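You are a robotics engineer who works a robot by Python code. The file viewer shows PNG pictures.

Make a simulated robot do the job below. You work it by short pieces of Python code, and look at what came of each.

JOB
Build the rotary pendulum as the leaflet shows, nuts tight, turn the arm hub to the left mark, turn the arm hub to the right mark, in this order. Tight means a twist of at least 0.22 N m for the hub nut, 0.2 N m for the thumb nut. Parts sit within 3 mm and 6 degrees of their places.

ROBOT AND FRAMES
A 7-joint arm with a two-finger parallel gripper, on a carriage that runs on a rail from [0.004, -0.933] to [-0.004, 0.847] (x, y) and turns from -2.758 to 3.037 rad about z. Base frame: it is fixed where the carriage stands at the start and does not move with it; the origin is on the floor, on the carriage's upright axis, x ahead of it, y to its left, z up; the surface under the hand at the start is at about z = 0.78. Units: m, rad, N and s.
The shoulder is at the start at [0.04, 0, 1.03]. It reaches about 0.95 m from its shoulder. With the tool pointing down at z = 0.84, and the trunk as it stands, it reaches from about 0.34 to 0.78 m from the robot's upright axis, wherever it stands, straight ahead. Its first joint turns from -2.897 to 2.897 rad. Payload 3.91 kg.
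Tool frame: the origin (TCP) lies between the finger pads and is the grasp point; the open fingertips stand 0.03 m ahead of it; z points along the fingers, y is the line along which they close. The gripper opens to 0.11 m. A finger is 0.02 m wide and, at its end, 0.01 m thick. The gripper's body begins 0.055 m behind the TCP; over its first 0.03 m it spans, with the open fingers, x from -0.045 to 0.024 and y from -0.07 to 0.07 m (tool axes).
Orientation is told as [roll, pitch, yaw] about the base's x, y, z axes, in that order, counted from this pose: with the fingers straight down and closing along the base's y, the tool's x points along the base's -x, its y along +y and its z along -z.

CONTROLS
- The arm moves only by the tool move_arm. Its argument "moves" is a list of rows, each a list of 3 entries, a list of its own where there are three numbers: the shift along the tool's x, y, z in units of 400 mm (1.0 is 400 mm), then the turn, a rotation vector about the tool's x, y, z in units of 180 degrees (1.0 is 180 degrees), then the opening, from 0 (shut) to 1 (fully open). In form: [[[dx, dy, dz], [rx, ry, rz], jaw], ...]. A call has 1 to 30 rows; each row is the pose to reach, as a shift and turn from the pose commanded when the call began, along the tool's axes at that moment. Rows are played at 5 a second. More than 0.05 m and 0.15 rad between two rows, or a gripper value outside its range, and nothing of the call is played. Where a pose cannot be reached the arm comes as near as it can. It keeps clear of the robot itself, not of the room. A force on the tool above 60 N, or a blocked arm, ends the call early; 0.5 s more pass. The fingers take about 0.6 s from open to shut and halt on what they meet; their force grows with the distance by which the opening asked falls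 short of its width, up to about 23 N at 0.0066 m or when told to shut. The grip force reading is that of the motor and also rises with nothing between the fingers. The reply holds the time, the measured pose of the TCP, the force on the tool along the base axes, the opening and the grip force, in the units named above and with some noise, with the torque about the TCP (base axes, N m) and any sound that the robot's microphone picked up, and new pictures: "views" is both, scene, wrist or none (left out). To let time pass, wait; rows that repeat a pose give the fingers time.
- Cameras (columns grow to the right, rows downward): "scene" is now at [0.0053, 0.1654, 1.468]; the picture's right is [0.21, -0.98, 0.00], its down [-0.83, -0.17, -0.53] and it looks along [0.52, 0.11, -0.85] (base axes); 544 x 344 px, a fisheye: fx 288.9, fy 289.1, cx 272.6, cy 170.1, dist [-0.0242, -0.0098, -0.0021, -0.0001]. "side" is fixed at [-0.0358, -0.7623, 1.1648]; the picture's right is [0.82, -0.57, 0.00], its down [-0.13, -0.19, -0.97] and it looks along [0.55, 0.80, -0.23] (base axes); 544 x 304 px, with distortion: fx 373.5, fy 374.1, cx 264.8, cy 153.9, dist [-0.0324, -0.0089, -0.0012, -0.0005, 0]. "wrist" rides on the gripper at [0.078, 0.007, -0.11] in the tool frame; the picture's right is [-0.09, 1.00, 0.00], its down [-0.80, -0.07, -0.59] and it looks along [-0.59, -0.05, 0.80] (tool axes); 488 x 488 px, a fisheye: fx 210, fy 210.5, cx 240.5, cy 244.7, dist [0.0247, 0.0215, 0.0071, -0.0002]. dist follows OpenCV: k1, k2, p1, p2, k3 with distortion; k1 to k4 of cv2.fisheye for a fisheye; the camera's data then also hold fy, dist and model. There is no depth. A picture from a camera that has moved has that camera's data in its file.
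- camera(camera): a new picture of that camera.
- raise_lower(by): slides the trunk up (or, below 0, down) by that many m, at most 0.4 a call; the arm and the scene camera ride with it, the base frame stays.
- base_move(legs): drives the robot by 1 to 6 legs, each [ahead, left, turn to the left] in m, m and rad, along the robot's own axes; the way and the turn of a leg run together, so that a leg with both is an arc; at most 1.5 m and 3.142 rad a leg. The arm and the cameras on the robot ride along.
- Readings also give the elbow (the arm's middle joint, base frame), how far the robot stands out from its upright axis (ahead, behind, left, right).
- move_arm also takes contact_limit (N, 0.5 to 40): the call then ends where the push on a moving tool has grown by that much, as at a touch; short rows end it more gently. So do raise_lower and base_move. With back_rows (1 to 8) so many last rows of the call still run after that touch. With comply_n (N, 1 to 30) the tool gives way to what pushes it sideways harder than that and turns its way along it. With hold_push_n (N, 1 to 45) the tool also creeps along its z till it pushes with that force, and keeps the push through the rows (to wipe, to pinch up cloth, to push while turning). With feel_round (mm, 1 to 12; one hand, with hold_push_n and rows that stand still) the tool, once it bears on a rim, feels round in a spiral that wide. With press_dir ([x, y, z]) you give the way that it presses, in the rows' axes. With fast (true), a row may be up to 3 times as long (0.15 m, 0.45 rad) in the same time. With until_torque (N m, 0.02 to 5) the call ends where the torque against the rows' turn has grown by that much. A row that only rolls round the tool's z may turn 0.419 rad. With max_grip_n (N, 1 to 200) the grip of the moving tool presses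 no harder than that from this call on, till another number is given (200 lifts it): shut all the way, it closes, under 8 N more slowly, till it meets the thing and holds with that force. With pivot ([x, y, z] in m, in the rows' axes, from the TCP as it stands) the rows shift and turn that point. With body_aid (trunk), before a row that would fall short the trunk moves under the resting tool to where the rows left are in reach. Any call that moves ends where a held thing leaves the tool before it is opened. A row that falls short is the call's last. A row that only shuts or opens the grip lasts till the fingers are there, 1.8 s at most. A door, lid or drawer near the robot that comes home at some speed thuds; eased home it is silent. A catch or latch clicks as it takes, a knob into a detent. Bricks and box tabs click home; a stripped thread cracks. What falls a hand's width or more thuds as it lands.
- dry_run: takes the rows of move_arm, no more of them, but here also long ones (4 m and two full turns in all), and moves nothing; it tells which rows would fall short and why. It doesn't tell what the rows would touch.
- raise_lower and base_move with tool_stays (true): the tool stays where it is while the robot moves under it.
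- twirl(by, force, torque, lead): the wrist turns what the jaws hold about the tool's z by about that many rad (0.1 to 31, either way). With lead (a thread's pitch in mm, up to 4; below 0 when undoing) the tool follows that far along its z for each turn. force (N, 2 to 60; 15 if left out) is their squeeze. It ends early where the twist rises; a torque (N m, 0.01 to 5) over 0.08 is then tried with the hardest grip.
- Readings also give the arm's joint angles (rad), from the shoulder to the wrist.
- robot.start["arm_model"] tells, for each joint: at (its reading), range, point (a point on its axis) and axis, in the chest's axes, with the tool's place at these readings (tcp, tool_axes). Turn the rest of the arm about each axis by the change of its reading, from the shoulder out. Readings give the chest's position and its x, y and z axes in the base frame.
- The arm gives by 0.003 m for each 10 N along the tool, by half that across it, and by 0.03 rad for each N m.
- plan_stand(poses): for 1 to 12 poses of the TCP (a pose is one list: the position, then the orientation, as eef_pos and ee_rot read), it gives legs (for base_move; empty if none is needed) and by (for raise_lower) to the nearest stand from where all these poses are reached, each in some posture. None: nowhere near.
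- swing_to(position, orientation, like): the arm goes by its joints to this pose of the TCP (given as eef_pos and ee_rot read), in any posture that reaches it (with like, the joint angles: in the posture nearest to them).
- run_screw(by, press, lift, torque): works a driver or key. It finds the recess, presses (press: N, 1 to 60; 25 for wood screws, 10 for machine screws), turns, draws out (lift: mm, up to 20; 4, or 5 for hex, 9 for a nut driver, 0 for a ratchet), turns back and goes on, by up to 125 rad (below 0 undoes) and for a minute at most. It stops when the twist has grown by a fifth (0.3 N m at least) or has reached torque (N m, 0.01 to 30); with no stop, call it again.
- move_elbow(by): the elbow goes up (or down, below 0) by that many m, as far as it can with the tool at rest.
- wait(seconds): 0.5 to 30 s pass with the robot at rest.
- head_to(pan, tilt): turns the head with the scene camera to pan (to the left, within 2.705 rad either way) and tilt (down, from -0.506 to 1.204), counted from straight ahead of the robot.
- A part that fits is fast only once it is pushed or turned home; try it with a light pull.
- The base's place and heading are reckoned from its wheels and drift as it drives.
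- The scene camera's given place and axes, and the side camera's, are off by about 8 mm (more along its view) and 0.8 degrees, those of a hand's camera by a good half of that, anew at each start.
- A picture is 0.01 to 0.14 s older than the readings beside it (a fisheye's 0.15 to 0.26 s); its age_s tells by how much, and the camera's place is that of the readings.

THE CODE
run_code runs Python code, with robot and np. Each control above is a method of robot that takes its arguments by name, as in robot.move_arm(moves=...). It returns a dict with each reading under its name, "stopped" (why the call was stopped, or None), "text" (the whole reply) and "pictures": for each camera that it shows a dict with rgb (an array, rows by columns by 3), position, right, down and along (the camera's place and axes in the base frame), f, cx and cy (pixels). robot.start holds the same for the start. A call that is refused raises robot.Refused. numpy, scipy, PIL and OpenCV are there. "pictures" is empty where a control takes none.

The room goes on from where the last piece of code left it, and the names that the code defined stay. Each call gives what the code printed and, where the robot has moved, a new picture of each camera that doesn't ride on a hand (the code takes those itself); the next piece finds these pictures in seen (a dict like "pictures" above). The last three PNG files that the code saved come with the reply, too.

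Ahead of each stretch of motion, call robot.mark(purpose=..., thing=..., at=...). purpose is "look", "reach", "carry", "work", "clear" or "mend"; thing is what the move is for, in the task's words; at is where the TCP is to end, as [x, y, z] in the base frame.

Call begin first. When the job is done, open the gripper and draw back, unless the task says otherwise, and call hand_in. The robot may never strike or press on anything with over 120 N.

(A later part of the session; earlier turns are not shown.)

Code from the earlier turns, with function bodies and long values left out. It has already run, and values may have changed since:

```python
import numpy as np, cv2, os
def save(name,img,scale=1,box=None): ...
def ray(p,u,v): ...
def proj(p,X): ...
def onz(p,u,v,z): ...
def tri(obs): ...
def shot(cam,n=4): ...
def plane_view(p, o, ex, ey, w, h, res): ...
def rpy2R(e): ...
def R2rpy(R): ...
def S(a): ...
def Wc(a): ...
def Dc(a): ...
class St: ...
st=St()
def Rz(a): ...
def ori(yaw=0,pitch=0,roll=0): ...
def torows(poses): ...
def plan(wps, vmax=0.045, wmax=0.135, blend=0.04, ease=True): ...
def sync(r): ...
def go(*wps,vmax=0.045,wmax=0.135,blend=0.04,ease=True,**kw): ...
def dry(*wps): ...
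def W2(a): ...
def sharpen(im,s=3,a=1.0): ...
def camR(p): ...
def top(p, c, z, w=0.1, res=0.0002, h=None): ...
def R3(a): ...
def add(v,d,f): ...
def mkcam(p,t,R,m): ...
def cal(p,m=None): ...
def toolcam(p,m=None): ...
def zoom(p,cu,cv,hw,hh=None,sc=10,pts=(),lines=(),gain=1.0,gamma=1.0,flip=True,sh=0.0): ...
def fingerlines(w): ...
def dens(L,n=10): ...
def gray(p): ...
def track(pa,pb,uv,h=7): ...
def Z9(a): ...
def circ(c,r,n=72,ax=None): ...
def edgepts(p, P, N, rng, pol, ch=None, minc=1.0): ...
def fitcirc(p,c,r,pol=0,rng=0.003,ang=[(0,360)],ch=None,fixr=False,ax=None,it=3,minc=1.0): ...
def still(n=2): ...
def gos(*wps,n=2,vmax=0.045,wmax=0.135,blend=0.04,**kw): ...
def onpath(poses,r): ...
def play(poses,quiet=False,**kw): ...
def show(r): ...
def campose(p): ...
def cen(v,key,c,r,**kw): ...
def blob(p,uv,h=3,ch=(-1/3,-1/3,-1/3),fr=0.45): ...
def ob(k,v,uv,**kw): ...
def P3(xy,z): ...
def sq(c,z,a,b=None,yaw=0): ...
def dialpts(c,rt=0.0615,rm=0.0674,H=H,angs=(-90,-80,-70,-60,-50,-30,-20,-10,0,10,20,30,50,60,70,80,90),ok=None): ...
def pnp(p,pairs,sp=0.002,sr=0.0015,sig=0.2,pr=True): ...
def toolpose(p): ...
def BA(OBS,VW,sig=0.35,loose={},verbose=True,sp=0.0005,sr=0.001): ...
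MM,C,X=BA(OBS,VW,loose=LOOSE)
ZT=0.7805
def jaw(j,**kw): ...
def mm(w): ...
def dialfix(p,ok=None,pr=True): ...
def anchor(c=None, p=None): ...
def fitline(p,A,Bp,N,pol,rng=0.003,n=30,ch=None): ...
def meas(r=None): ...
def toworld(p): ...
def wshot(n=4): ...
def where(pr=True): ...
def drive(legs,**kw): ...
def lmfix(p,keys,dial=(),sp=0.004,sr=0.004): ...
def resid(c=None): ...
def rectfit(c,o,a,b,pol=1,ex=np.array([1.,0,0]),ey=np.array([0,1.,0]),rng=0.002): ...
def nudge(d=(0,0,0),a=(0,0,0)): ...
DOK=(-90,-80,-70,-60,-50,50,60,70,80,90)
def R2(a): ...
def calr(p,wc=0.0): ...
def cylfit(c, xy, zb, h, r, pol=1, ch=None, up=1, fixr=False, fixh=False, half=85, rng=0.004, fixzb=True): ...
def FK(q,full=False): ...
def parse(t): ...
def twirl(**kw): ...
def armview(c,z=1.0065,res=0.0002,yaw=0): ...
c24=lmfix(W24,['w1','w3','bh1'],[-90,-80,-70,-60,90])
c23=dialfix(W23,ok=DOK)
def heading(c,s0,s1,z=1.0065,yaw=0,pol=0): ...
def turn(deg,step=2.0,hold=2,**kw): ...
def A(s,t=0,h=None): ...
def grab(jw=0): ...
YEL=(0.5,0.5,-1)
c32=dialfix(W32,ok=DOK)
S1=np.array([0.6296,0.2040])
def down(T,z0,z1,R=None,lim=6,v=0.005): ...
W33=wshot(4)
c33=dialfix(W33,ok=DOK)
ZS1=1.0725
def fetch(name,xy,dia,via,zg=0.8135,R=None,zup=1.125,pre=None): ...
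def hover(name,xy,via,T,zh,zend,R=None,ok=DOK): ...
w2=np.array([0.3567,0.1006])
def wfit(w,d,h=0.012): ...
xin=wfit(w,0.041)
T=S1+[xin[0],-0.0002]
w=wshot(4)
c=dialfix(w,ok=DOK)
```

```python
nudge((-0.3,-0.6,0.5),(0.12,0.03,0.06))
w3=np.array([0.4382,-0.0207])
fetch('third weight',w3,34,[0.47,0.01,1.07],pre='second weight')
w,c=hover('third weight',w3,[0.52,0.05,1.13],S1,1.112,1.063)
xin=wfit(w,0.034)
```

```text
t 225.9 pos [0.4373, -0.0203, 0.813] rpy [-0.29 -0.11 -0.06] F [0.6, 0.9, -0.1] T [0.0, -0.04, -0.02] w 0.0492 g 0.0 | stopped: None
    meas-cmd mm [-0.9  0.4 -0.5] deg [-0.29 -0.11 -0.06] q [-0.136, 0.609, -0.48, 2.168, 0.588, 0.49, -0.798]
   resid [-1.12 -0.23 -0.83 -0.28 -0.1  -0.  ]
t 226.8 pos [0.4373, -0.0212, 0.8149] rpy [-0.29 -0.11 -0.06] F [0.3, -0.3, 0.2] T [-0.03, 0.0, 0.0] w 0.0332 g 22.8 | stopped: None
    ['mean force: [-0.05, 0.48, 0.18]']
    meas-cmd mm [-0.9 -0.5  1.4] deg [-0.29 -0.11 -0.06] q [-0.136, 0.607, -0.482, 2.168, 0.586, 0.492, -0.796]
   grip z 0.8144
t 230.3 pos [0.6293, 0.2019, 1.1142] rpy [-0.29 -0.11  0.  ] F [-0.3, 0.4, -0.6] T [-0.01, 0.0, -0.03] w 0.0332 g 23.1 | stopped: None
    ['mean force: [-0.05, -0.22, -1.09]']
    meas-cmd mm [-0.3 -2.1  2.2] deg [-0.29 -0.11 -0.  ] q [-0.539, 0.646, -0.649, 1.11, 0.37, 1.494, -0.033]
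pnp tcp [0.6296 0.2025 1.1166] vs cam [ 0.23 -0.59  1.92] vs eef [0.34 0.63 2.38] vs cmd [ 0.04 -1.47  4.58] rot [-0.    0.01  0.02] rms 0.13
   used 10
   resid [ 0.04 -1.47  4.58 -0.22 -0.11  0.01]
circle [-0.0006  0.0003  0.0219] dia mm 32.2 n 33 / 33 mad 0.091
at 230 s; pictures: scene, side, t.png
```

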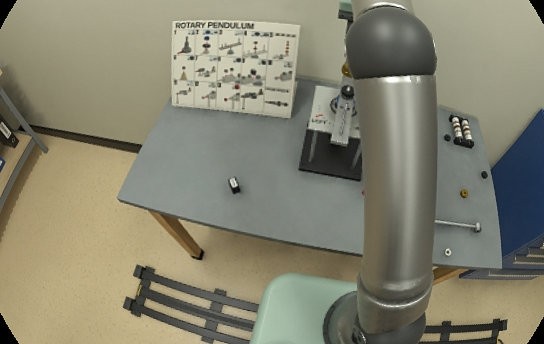

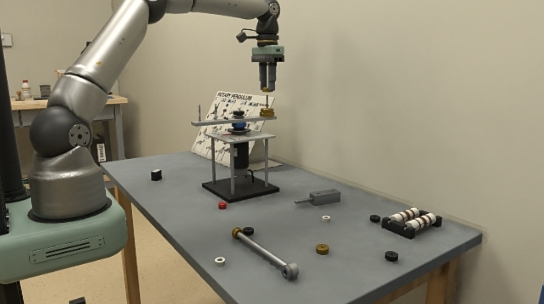

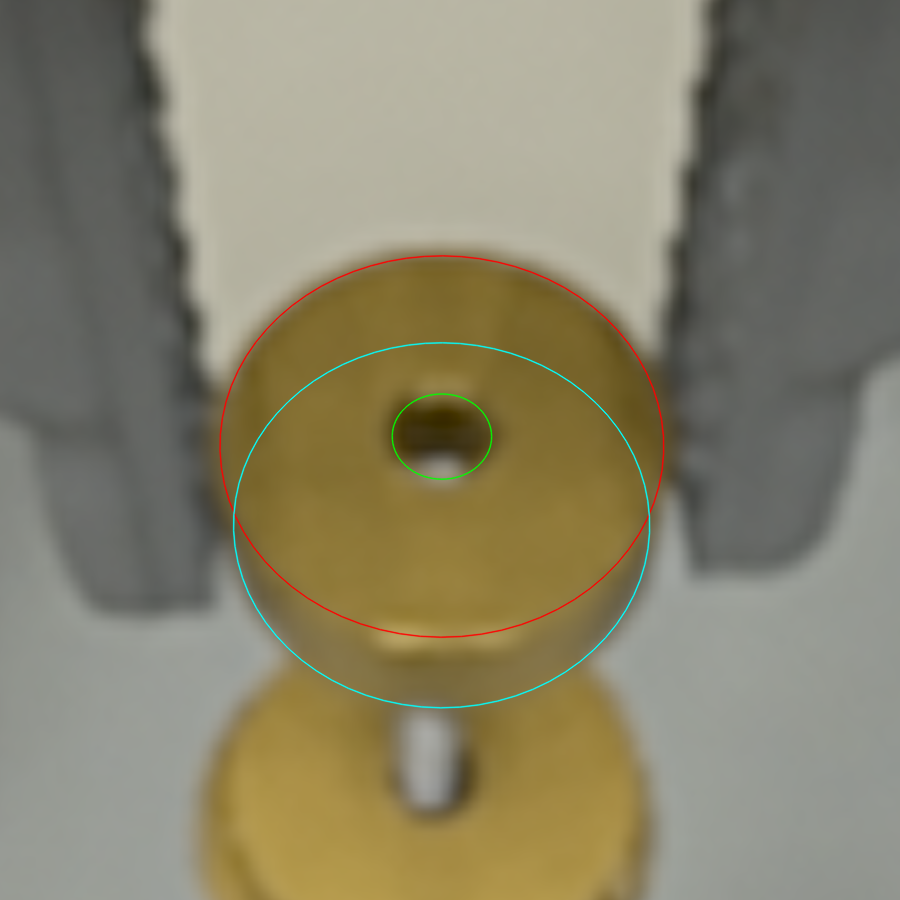

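```python
nudge((0,-1.1,2.5))
T=S1+[xin[0]-0.0002,-0.0001]
r=down(T,1.111,1.057,ori(0))
w=wshot(4); c=dialfix(w,ok=DOK); resid(c); print('weight foot z',c['t'][2]-(st.zg-ZT))
save('t2.png',zoom(c,242,225,60,sc=7,sh=0.6,gamma=0.7,lines=[circ(P3(S1,ZS1),0.003)]))
```

```text
t 233.3 pos [0.6279, 0.2046, 1.0637] rpy [-0.11 -0.34 -0.06] F [2.8, 0.8, 0.5] T [0.01, -0.1, 0.0] w 0.0332 g 22.9 | stopped: stopped in row 12: the force on the tool changed by as much as was asked; the commanded pose now lies on the row's line, as far along as the tool got
    meas-cmd mm [-0.93  0.7  -0.03] deg [-0.11 -0.34 -0.06] q [-0.559, 0.651, -0.628, 1.246, 0.37, 1.353, -0.047]
pnp tcp [0.6276 0.2031 1.0645] vs cam [-0.66 -0.8   0.08] vs eef [-0.32 -1.48  0.85] vs cmd [-1.25 -0.78  0.81] rot [0.   0.01 0.08] rms 0.13
   used 10
   resid [-1.25 -0.78  0.81 -0.1  -0.34 -0.07]
weight foot z 1.0306306240695018
at 233 s; pictures: scene, side, t2.png
```

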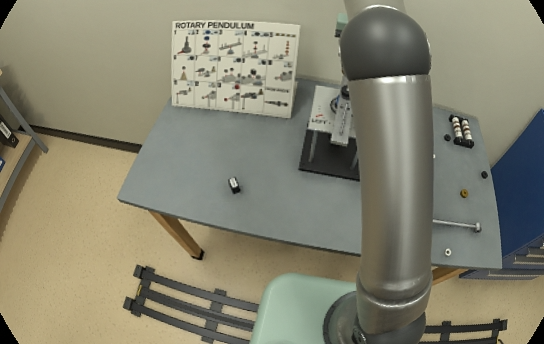

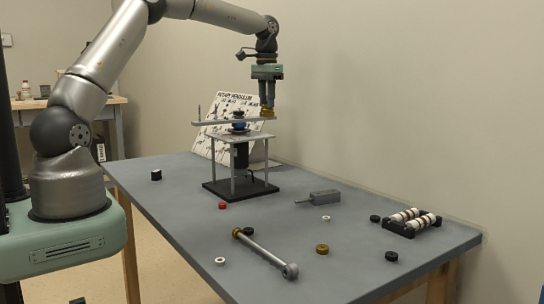

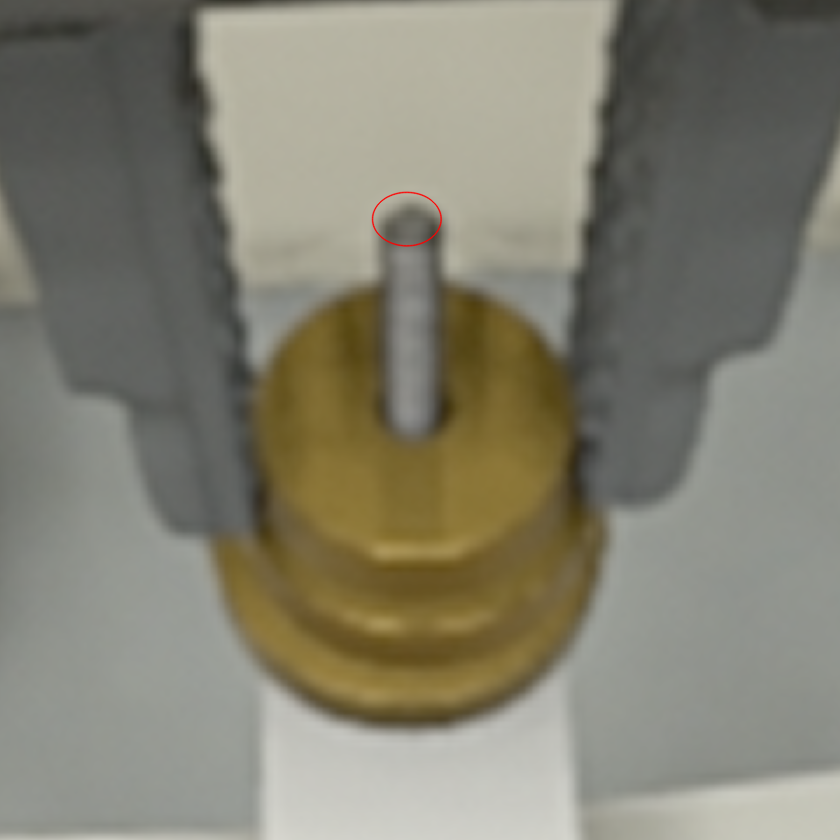

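```python
S1=np.array([0.6296,0.2037])
nudge((-0.6,-0.3,0.3),(-0.05,-0.1,-0.03))
w4=np.array([0.4668,-0.2358])
fetch('smallest weight',w4,28,[0.50,-0.12,1.06],pre='third weight')
G4=st.gpic
w,c=hover('smallest weight',w4,[0.53,-0.02,1.125],S1,1.112,1.075)
xin=wfit(w,st.last['width']+0.0008)
save('w.png',np.rot90(G4['rgb'],2),2)
```

```text
t 237.6 pos [0.4652, -0.2352, 0.8129] rpy [ 0.06 -0.06  0.11] F [0.4, 0.5, -1.0] T [-0.01, -0.02, 0.0] w 0.0432 g 0.0 | stopped: None
    meas-cmd mm [-1.6  0.6 -0.6] deg [ 0.06 -0.06  0.11] q [0.264, 0.826, -0.539, 1.73, 0.586, 0.754, -1.101]
   resid [-1.77  0.84 -0.04  0.09  0.04  0.11]
t 238.2 pos [0.4653, -0.2346, 0.8141] rpy [ 0.06 -0.06  0.11] F [-0.4, 0.0, 0.0] T [0.0, -0.01, -0.03] w 0.0257 g 22.8 | stopped: None
    ['mean force: [0.33, 0.19, -0.18]']
    meas-cmd mm [-1.5  1.2  0.6] deg [ 0.06 -0.06  0.11] q [0.265, 0.824, -0.538, 1.733, 0.586, 0.75, -1.101]
   grip z 0.814
t 242.1 pos [0.6308, 0.2052, 1.1116] rpy [ 0.06 -0.06  0.11] F [0.5, 1.4, -0.1] T [0.0, 0.0, 0.0] w 0.0257 g 23.0 | stopped: None
    ['mean force: [0.42, -0.18, -1.01]']
    meas-cmd mm [ 1.2  1.5 -0.4] deg [ 0.06 -0.06  0.11] q [-0.52, 0.639, -0.609, 1.117, 0.351, 1.484, -0.021]
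pnp tcp [0.6295 0.2039 1.1128] vs cam [ 0.61 -0.22  1.98] vs eef [-1.25 -1.34  1.25] vs cmd [-0.05  0.16  0.85] rot [-0.01  0.01 -0.03] rms 0.13
   used 10
   resid [-0.05  0.16  0.85  0.11  0.01  0.09]
circle [-0.0026  0.0003  0.0215] dia mm 24.7 n 33 / 33 mad 0.139
at 242 s; pictures: scene, side, t.png, w.png
```

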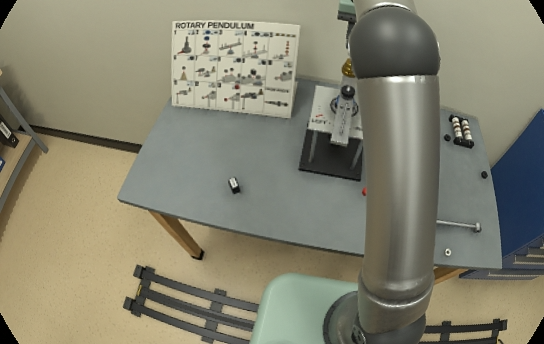

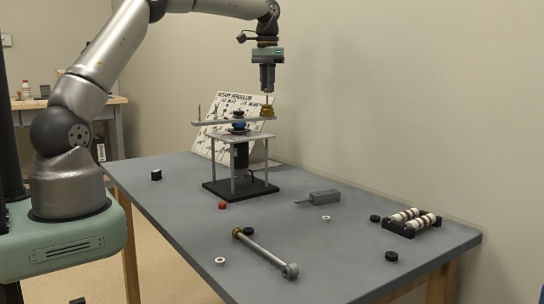

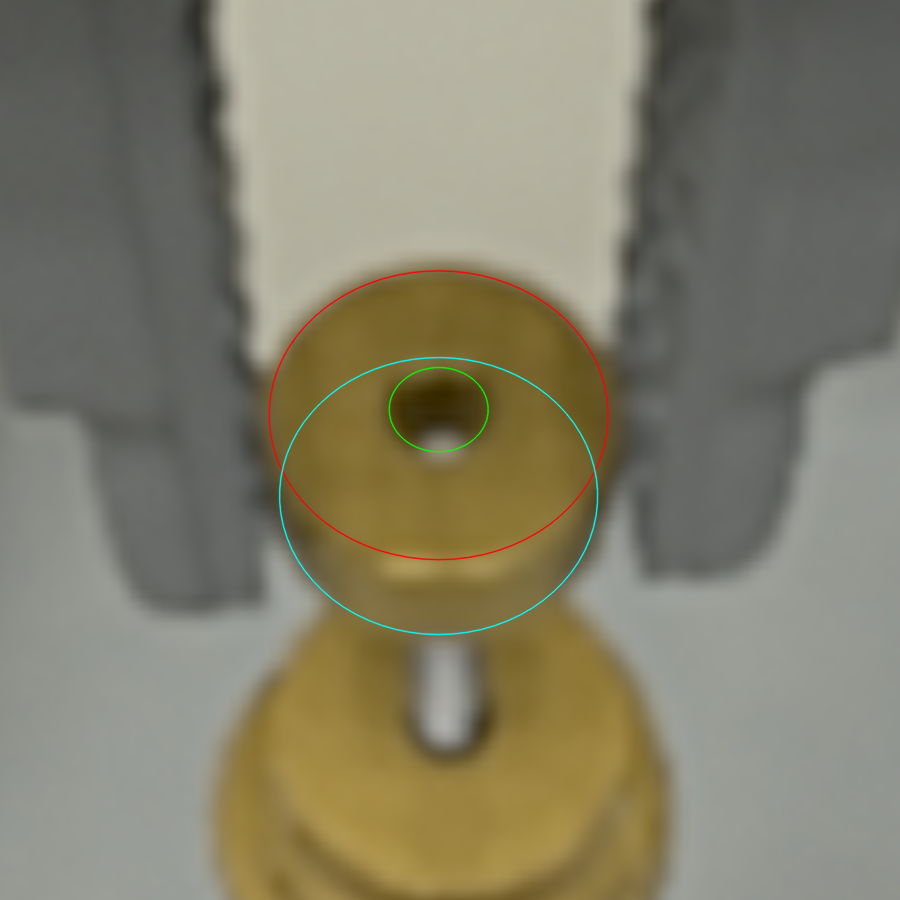

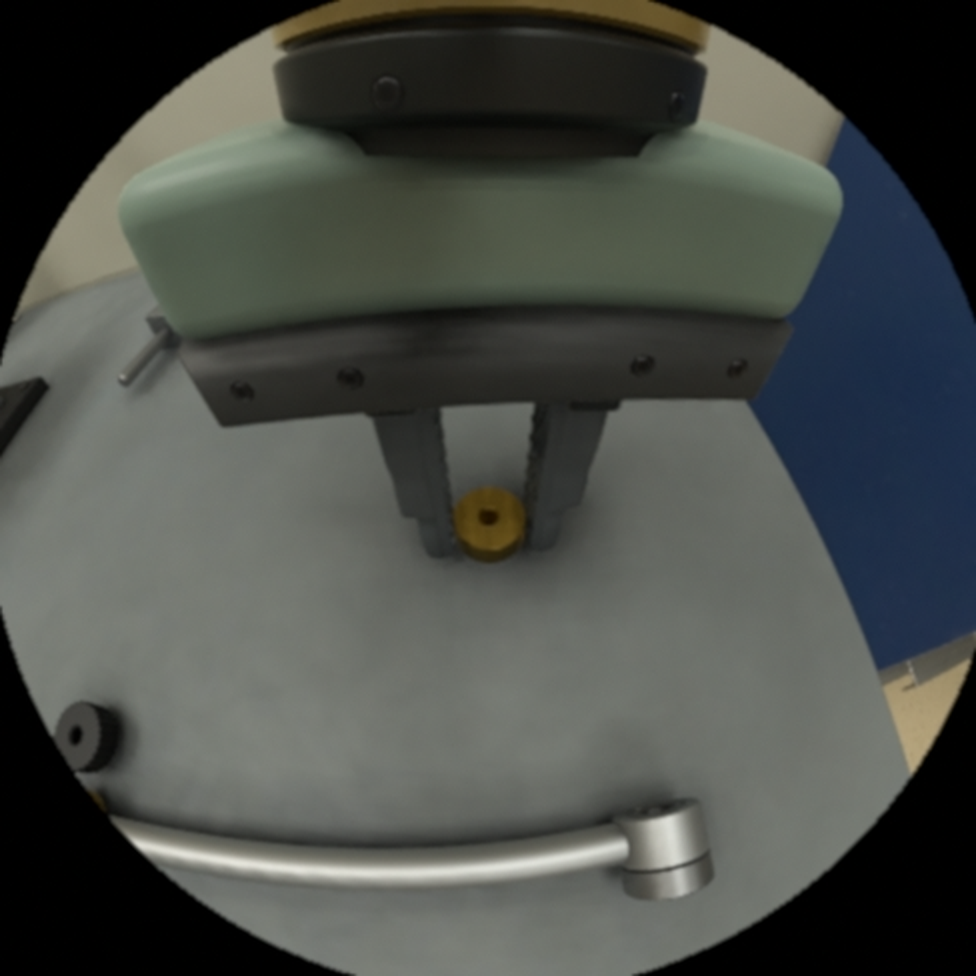

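```python
nudge((0.2,0.3,0.5))
T=S1+[-0.0025,-0.0002]
r=down(T,1.110,1.069,ori(0))
w=wshot(4); c=dialfix(w,ok=DOK); resid(c); print('weight foot z',c['t'][2]-(st.zg-ZT))
save('t2.png',zoom(c,242,225,60,sc=7,sh=0.6,gamma=0.7,lines=[circ(P3(S1,ZS1),0.003)]))
cg4=calr(G4)
NP={'nA':[(C['W0'],Wc((429,247))),(C['W5'],R3((1258,1108))),(c23,R2((818,743))),(c24,R2((187,581))),(c32,R2((793,851))),(cg4,R2((77,735)))],
    'nB':[(C['W0'],Wc((374,670))),(C['W5'],R3((1223,747))),(c23,R2((790,474))),(c32,R2((797,574)))],
    'nC':[(C['W0'],Wc((178,555))),(C['W5'],R3((1369,839))),(c23,R2((900,539))),(c32,R2((901,638)))]}
NUT={}
for k,o in NP.items():
    NUT[k],res=tri([(cc,*uv) for cc,uv in o]); print(k,NUT[k],res)
save('t.png',np.vstack([np.hstack([zoom(cc,*proj(cc,P3(NUT[k],0.788)),12,sc=14,gamma=0.6,lines=[circ(P3(NUT[k],0.7935),0.013),circ(P3(NUT[k],ZT),0.013)]) for cc in (C['W0'],C['W5'],c23,c32)]) for k in NUT]))
```

```text
t 244.6 pos [0.6277, 0.2043, 1.0758] rpy [ 0.06 -0.06  0.11] F [-0.3, -0.8, 0.7] T [0.0, -0.06, -0.01] w 0.0257 g 23.0 | stopped: stopped in row 9: the force on the tool changed by as much as was asked; the commanded pose now lies on the row's line, as far along as the tool got
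    meas-cmd mm [0.6  0.8  0.09] deg [ 0.06 -0.06  0.11] q [-0.553, 0.646, -0.628, 1.22, 0.37, 1.388, -0.044]
pnp tcp [0.6268 0.2043 1.0762] vs cam [ 1.14 -0.69  0.13] vs eef [-0.86  0.01  0.4 ] vs cmd [-0.26  0.81  0.49] rot [-0.01 -0.01 -0.01] rms 0.11
   used 10
   resid [-0.26  0.81  0.49  0.12 -0.03  0.11]
weight foot z 1.0427281219762459
nA [ 0.3813 -0.0786  0.7927] [0.0013 0.0002 0.001  0.0022 0.0011 0.0009]
nB [ 0.68   -0.1973  0.794 ] [0.0014 0.001  0.0007 0.0011]
nC [ 0.5575 -0.3421  0.7922] [0.0018 0.001  0.0005 0.0013]
at 245 s; pictures: scene, side, t2.png, t.png
```

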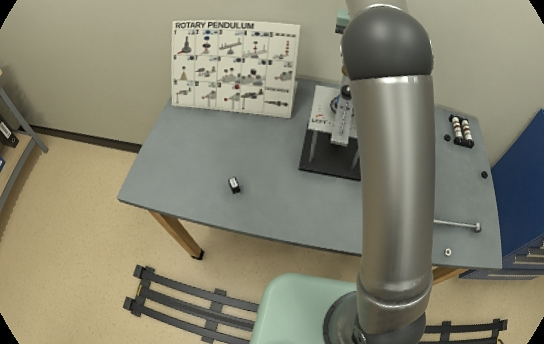

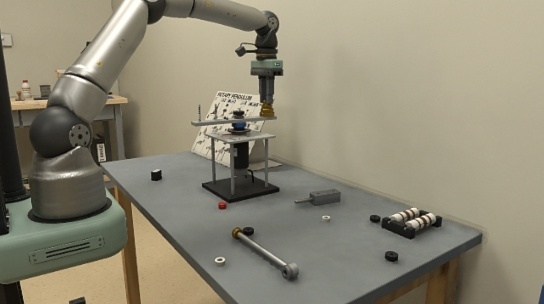

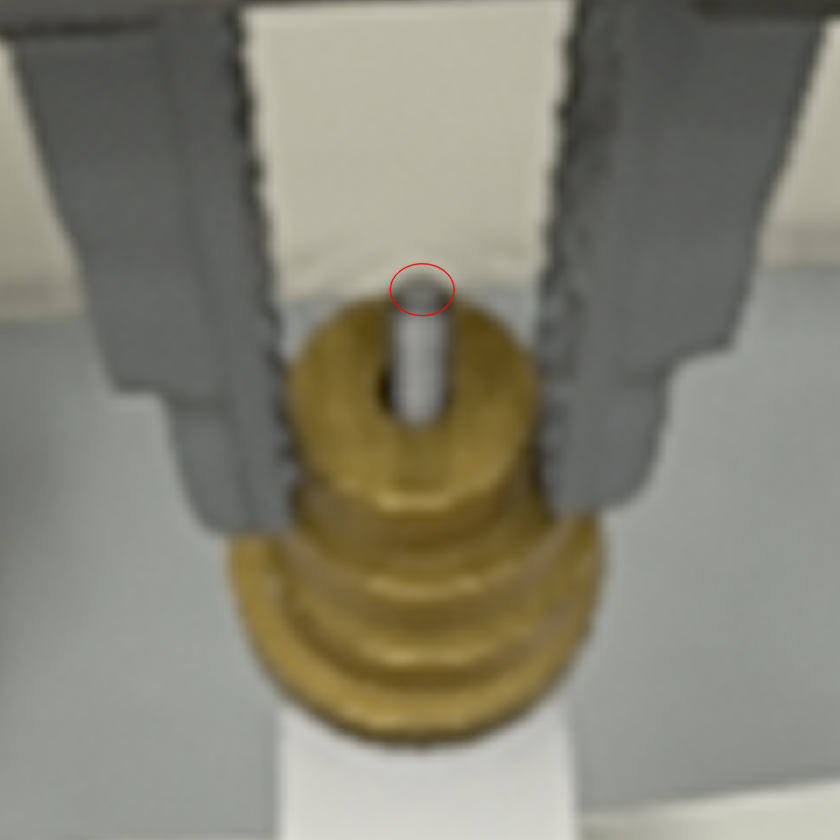

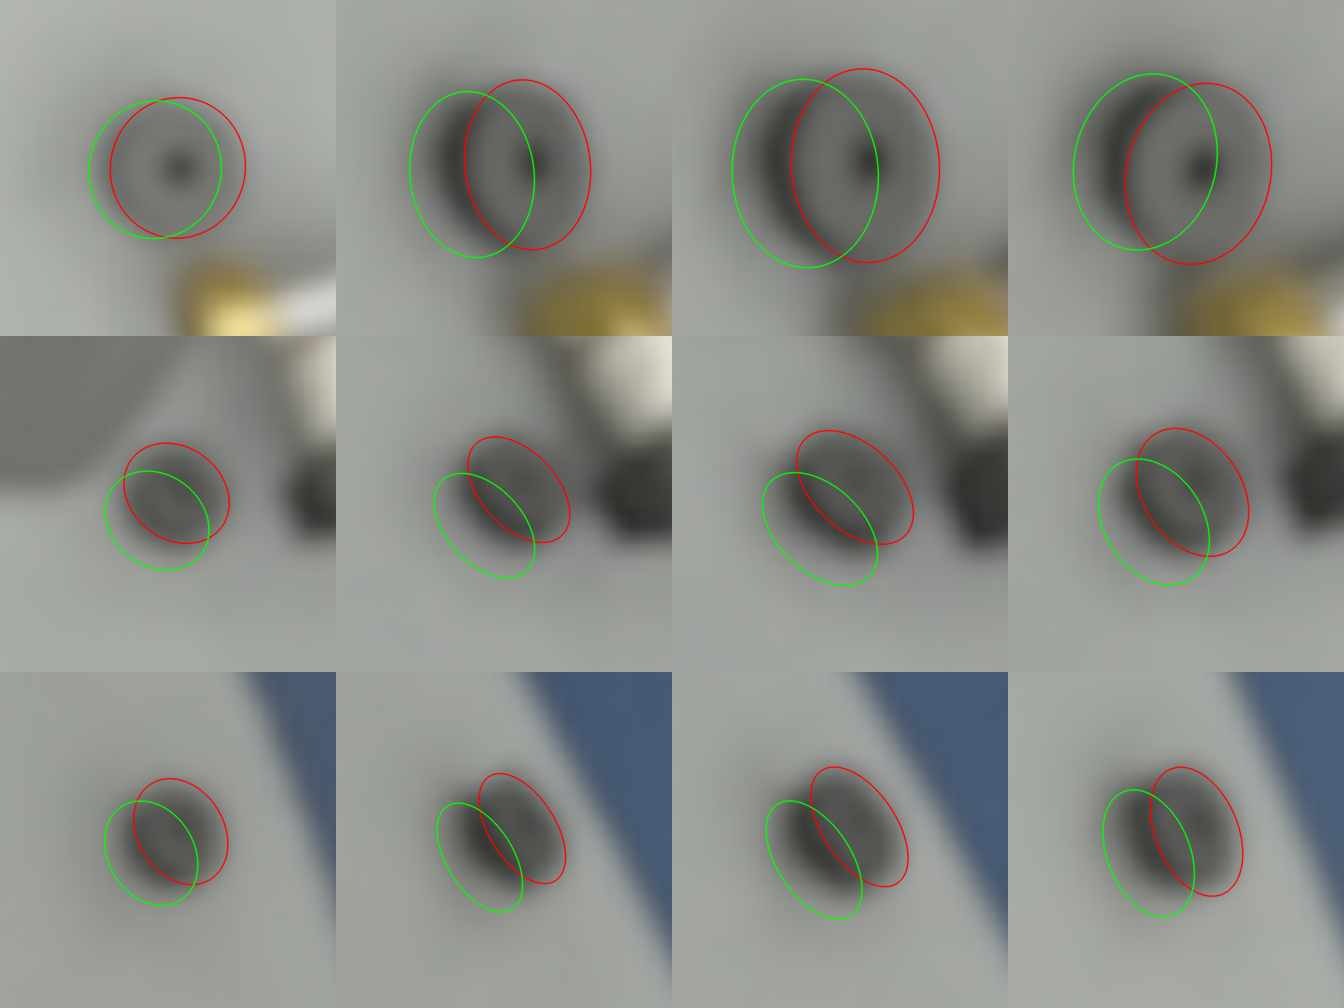

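```python
nA=np.array([0.3815,-0.0776])
nudge((-0.3,0.3,0.2))
fetch('thumb nut',nA,24,[0.43,-0.03,1.07],pre='smallest weight',zg=0.8128)
GA=st.gpic
w,c=hover('thumb nut',nA,[0.48,0.02,1.125],S1,1.110,1.088)
def nfit(w,r=0.013,top=0.013):
    tc=toolcam(w); zb=st.zg-ZT
    x,r=fitcirc(tc,[0,0,zb-top],r,pol=1,rng=0.003,ang=[(120,241)],fixr=True)
    save('t.png',zoom(tc,242,225,40,sc=12,sh=0.6,gamma=0.6,lines=[circ(x,r),circ(x,0.0035),circ(P3(x,zb-0.0035),r)])); return x
xin=nfit(w)
save('w.png',np.rot90(GA['rgb'],2),2)
```

```text
t 248.8 pos [0.3813, -0.0764, 0.8125] rpy [-0.06  0.17  0.11] F [-0.9, 0.5, -0.5] T [0.03, -0.04, -0.03] w 0.0389 g 0.0 | stopped: None
    meas-cmd mm [-0.2  1.2 -0.3] deg [-0.06  0.17  0.11] q [0.012, 0.569, -0.508, 2.269, 0.644, 0.447, -1.047]
   resid [-0.71  1.04 -0.05 -0.02  0.2   0.11]
t 249.3 pos [0.381, -0.0778, 0.8136] rpy [-0.06  0.17  0.11] F [0.0, 0.3, 0.5] T [-0.04, -0.01, 0.0] w 0.0248 g 22.6 | stopped: None
    ['mean force: [0.19, 0.03, 0.14]']
    meas-cmd mm [-0.5 -0.2  0.8] deg [-0.06  0.17  0.11] q [0.014, 0.569, -0.508, 2.269, 0.642, 0.447, -1.049]
   grip z 0.8129
t 253.0 pos [0.6307, 0.2078, 1.1087] rpy [-0.06  0.17  0.11] F [-0.5, 0.2, -0.2] T [0.01, 0.02, -0.01] w 0.0248 g 22.9 | stopped: None
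    ['mean force: [0.49, 0.24, 0.1]']
    meas-cmd mm [ 1.1  4.1 -1.3] deg [-0.06  0.17  0.11] q [-0.532, 0.649, -0.627, 1.114, 0.363, 1.485, -0.026]
pnp tcp [0.6304 0.2057 1.1093] vs cam [ 0.46 -0.41  1.93] vs eef [-0.31 -2.05  0.62] vs cmd [ 0.79  2.05 -0.68] rot [-0.    0.01  0.01] rms 0.19
   used 10
   resid [ 0.79  2.05 -0.68 -0.06  0.24  0.12]
circle [-0.0012  0.0001  0.0194] dia mm 26.0 n 31 / 31 mad 0.115
at 253 s; pictures: scene, side, t.png, w.png
```

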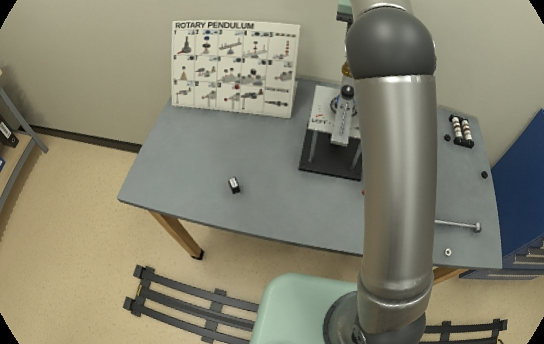

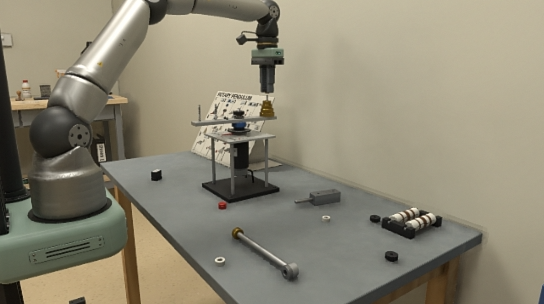

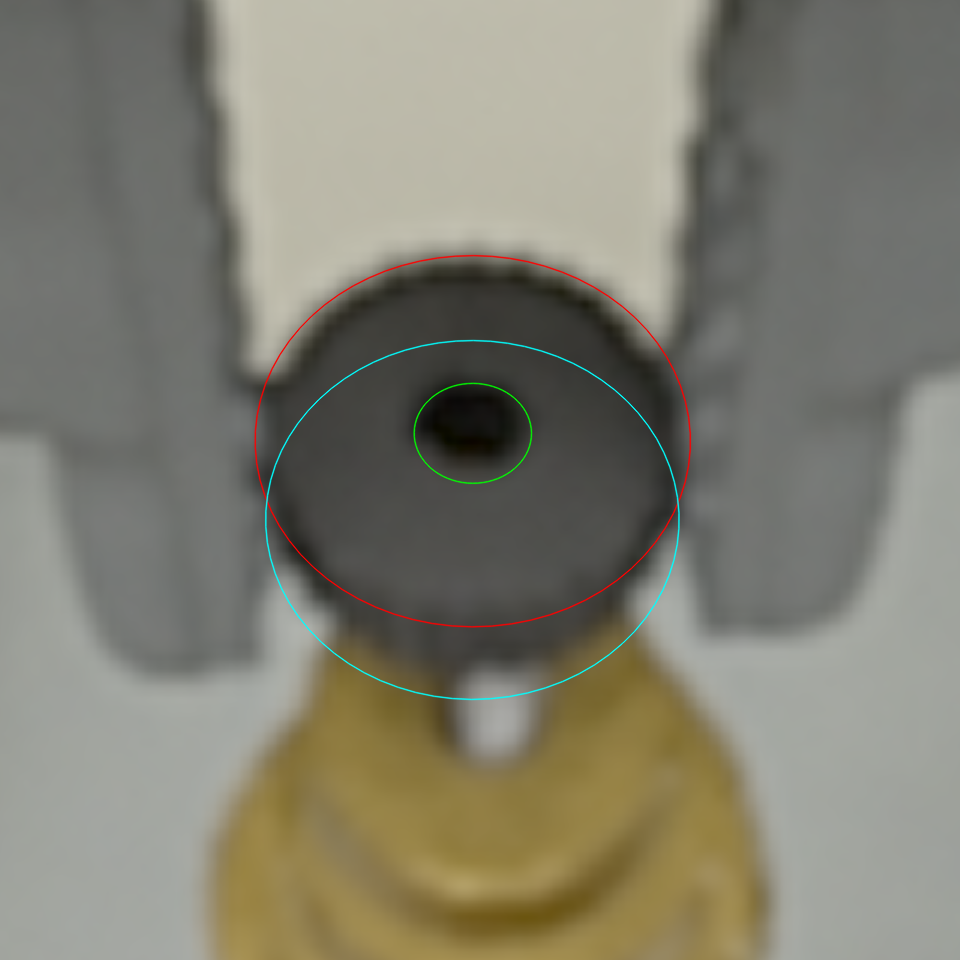

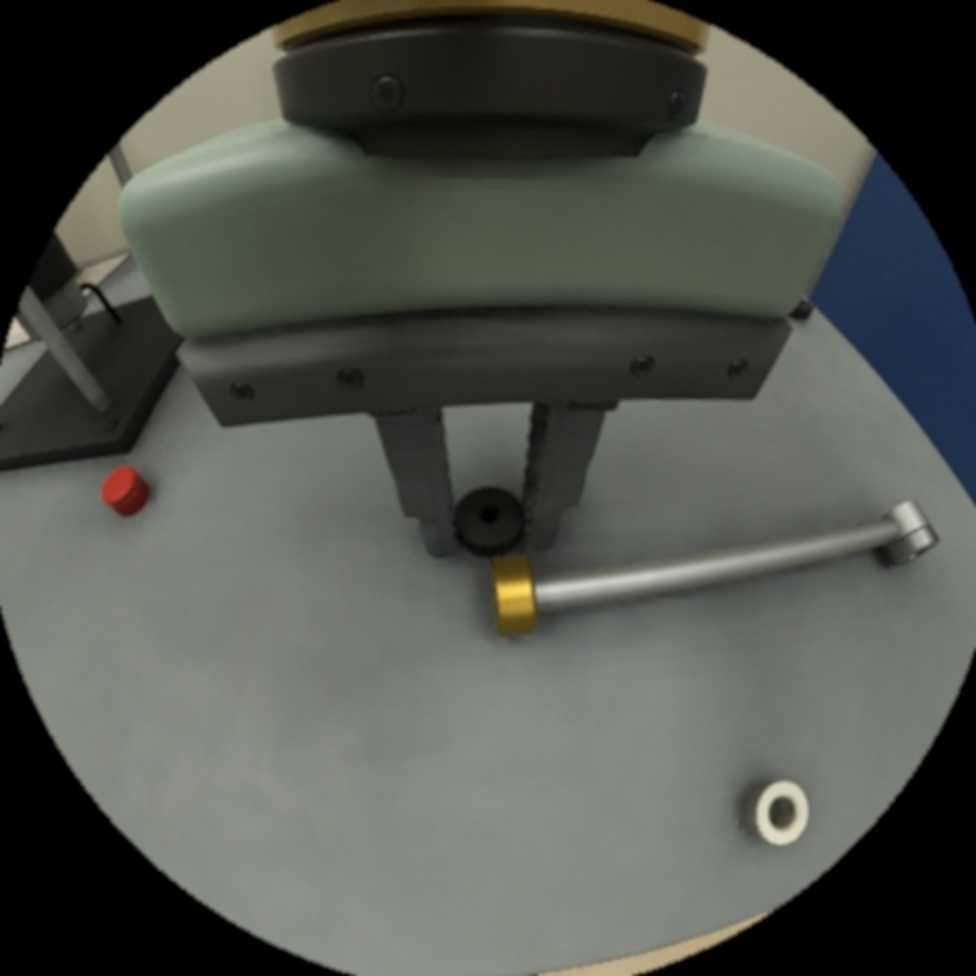

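```python
nudge((0.6,1.6,-0.5))
T=S1+[-0.0013,-0.0001]
r=down(T,1.108,1.084,ori(0),lim=5,v=0.003)
w=wshot(4); c=dialfix(w,ok=DOK); resid(c); print('nut foot z',c['t'][2]-(st.zg-ZT))
save('t2.png',zoom(c,242,225,40,sc=12,sh=0.6,gamma=0.6,lines=[circ(P3(S1,1.0715),0.003)]))
```

```text
t 254.6 pos [0.6278, 0.2041, 1.1025] rpy [-0.06  0.17  0.11] F [0.4, 0.4, 0.4] T [0.03, -0.01, -0.01] w 0.0248 g 22.5 | stopped: stopped in row 5: the force on the tool changed by as much as was asked; the commanded pose now lies on the row's line, as far along as the tool got
    meas-cmd mm [-0.5   0.5  -0.07] deg [-0.06  0.17  0.11] q [-0.55, 0.646, -0.653, 1.15, 0.375, 1.463, -0.044]
pnp tcp [0.6275 0.2032 1.1024] vs cam [-0.33  0.33  0.66] vs eef [-0.28 -0.93 -0.06] vs cmd [-0.78 -0.43 -0.13] rot [0.   0.01 0.04] rms 0.16
   used 10
   resid [-0.78 -0.43 -0.13 -0.07  0.13  0.13]
nut foot z 1.0700460030274133
at 255 s; pictures: scene, side, t2.png
```

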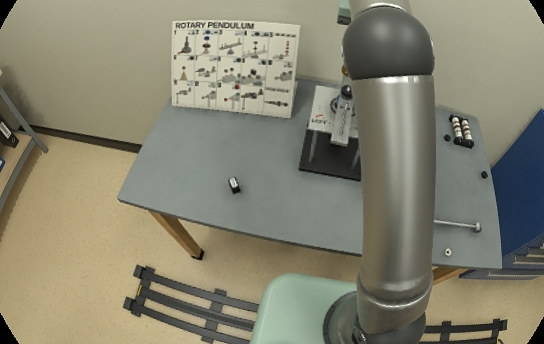

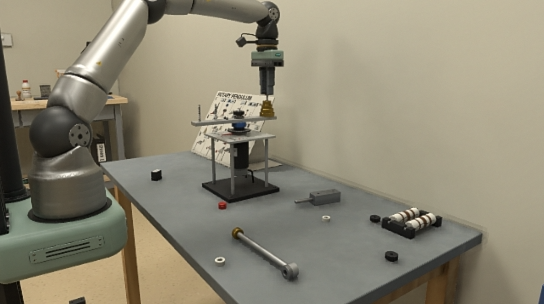

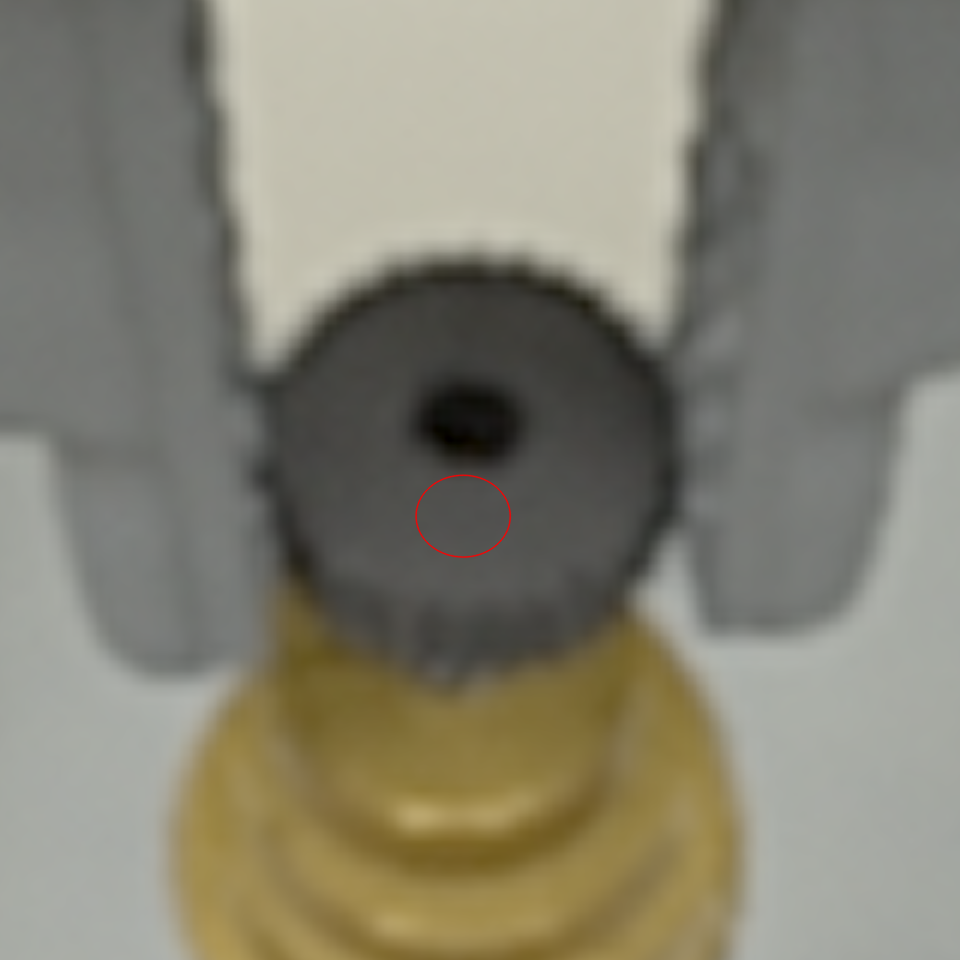

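```python
p0=st.p.copy()
r=go((p0+[0.0008,0.0004,0.0005],None,None),(p0+[0.0008,0.0004,-0.018],None,None),vmax=0.002,blend=0.0002,ease=False,contact_limit=6)
w=wshot(4); c=dialfix(w,ok=DOK); resid(c); print('nut foot z',c['t'][2]-(st.zg-ZT))
save('t2.png',zoom(c,242,225,40,sc=12,sh=0.6,gamma=0.6,lines=[circ(P3(S1,1.0715),0.003)]))
```

```text
t 257.1 pos [0.6296, 0.2034, 1.0888] rpy [0.06 0.17 0.17] F [-0.5, 2.2, 0.2] T [0.07, 0.01, 0.03] w 0.0248 g 23.4 | stopped: stopped in row 10: the force on the tool changed by as much as was asked; the commanded pose now lies on the row's line, as far along as the tool got
    meas-cmd mm [ 0.5  -0.6   0.03] deg [0.06 0.17 0.17] q [-0.55, 0.651, -0.644, 1.178, 0.377, 1.431, -0.049]
pnp tcp [0.6287 0.2027 1.0891] vs cam [0.57 0.94 0.03] vs eef [-0.85 -0.7   0.3 ] vs cmd [-0.35 -1.3   0.33] rot [ 0.    0.01 -0.02] rms 0.13
   used 10
   resid [-0.35 -1.3   0.33  0.06  0.21  0.22]
nut foot z 1.056699254357805
at 257 s; pictures: scene, side, t2.png
```

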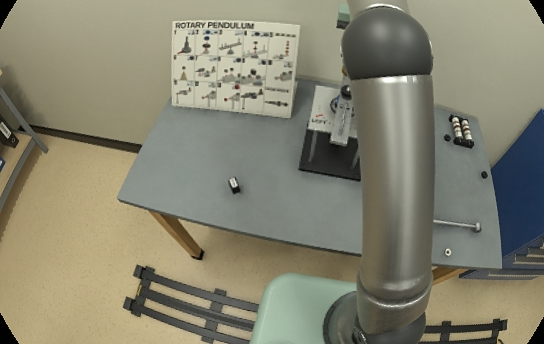

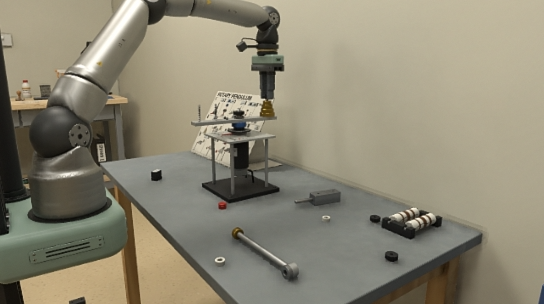

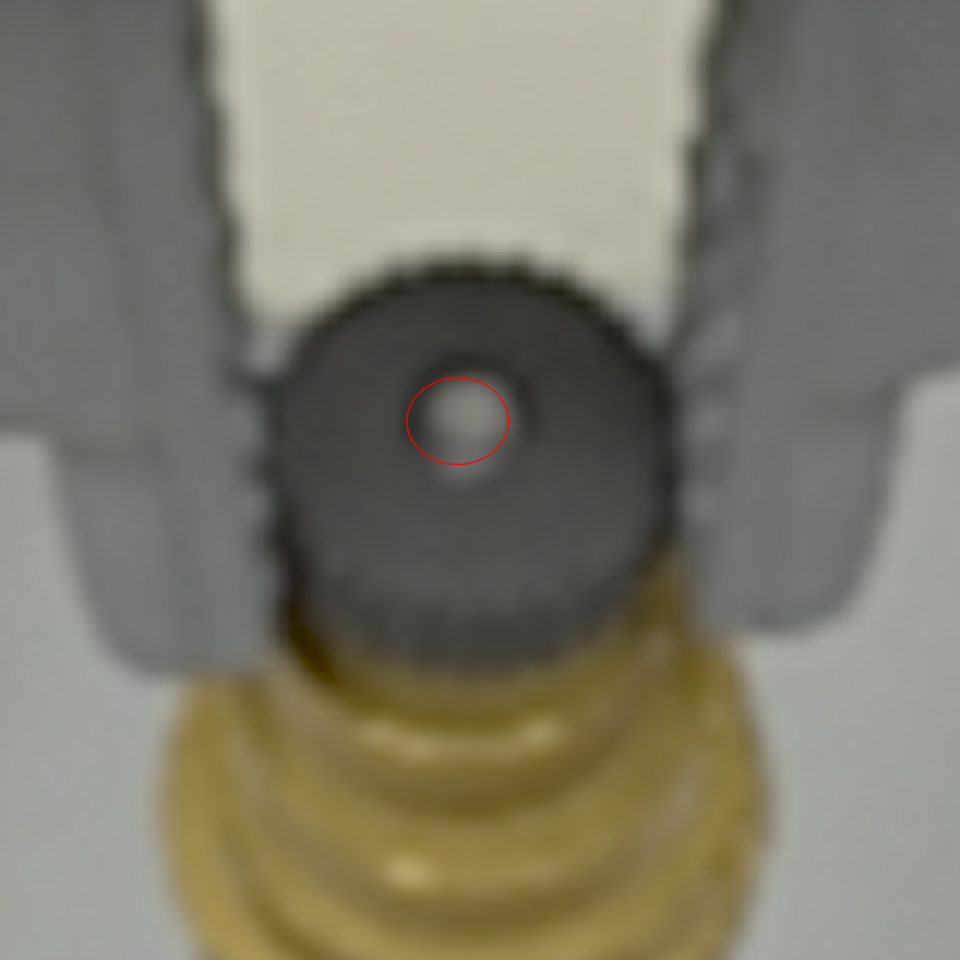

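```python
nudge((-0.2,-0.8,0.2))
robot.mark(purpose='work',thing='thumb nut',at=[S1[0],S1[1],1.086])
jaw(mm(33),quiet=True)
r=go((st.p+[0.0013,0.0005,-0.0005],None,None),quiet=True); resid()
r=twirl(by=25,lead=1.0,torque=0.28)
w=wshot(4); c=calr(w); tc=toolcam(w)
save('t.png',zoom(tc,242,225,40,sc=12,sh=0.6,gamma=0.6,lines=[circ([0,0,c['t'][2]-1.0715],0.003)]))
save('w.png',np.rot90(w['rgb'],2),2)
```

```text
resid [-0.19  0.17  0.67  0.1   0.22  0.19]
t 323.8 pos [0.6282, 0.2039, 1.0852] rpy [   0.46   -0.17 -170.28] F [0.0, 0.1, 0.3] T [-0.01, -0.02, 0.0] w 0.0398 g 0.1 | stopped: None
    ['mean force: [0.02, 0.34, 0.18]', 'fingers rolled: 21.817', 'strokes: 8']
   q [-0.557, 0.654, -0.651, 1.185, 0.374, 1.421, 2.925]
at 324 s; pictures: scene, side, t.png, w.png
```

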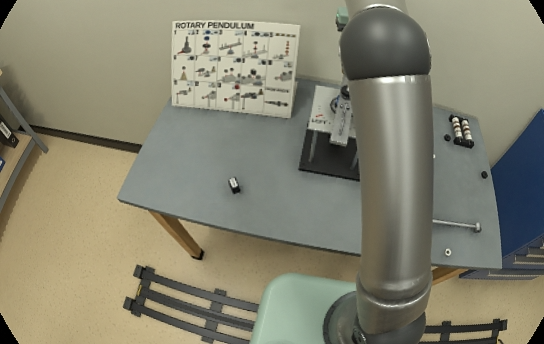

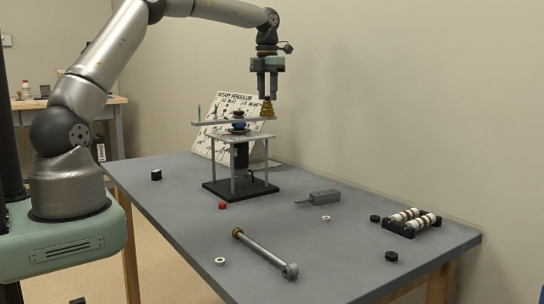

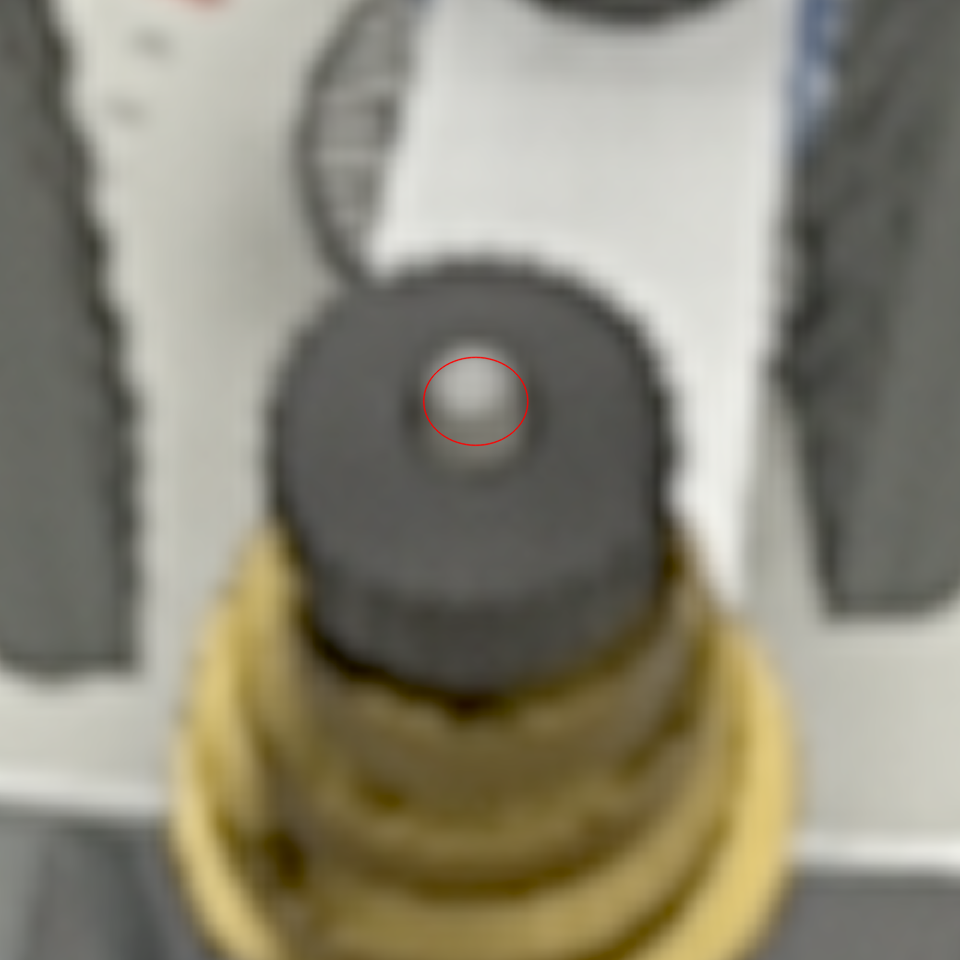

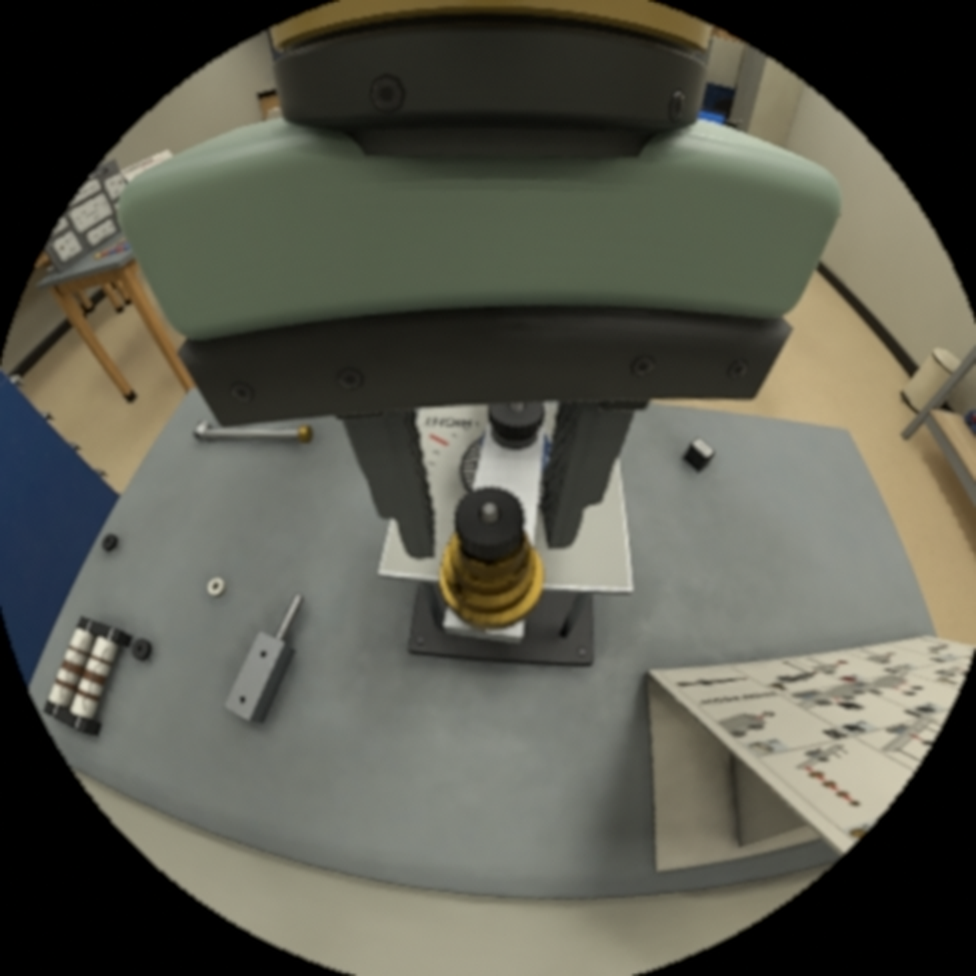

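```python
print(r['text'][-300:])
st.p=c['t'].copy(); 
tgt=P3(S1,1.0875)
ps=plan([(tgt,ori(-110),None),(tgt,ori(-30),None),(tgt,ori(50),mm(33))],wmax=0.145)
r=play(ps+[ps[-1]]*2)
w=wshot(4); c=calr(w); tc=toolcam(w); resid()
def nutoff(w,ztop,r=0.0128):
    tc=toolcam(w); z=calr(w)['t'][2]-ztop
    x,r=fitcirc(tc,[0,0,z],r,pol=1,rng=0.004,ang=[(110,251)],fixr=True)
    save('t.png',zoom(tc,242,225,40,sc=12,sh=0.6,gamma=0.6,lines=[circ(x,r),circ(x,0.0035),circ([0,0,z],0.001)])); return x
x=nutoff(w,1.0682)
```

```text
trunk travel left (down, up): [-0.472, 0.118]
robot x, y, heading: [0.0, 0.0948, 0.003]
stands out: [0.732, 0.209, 0.965, 1.236]
chest position: [-0.0013, 0.0927, 1.0274]
chest axes: [[1.0, 0.0, 0.0], [0.0, 1.0, 0.0], [0.0, 0.0, 1.0]]
head pan, tilt: [0.208, 1.012]
fingers rolled: 21.817
strokes: 8
t 329.9 pos [0.6301, 0.2045, 1.0884] rpy [ 0.34 -0.06 49.96] F [0.6, 0.4, 0.6] T [0.0, -0.04, -0.01] w 0.0334 g 0.1 | stopped: None
    ['mean force: [-0.03, -0.07, 0.31]']
    meas-cmd mm [0.5 0.8 0.9] deg [ 0.26  0.23 -0.04] q [-0.108, 0.585, 0.129, 1.175, -0.068, 1.386, -0.644]
   resid [ 0.01  0.33  0.72  0.3   0.21 -0.02]
circle [0.0012 0.0005 0.02  ] dia mm 25.6 n 36 / 36 mad 0.171
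at 330 s; pictures: scene, side, t.png
```

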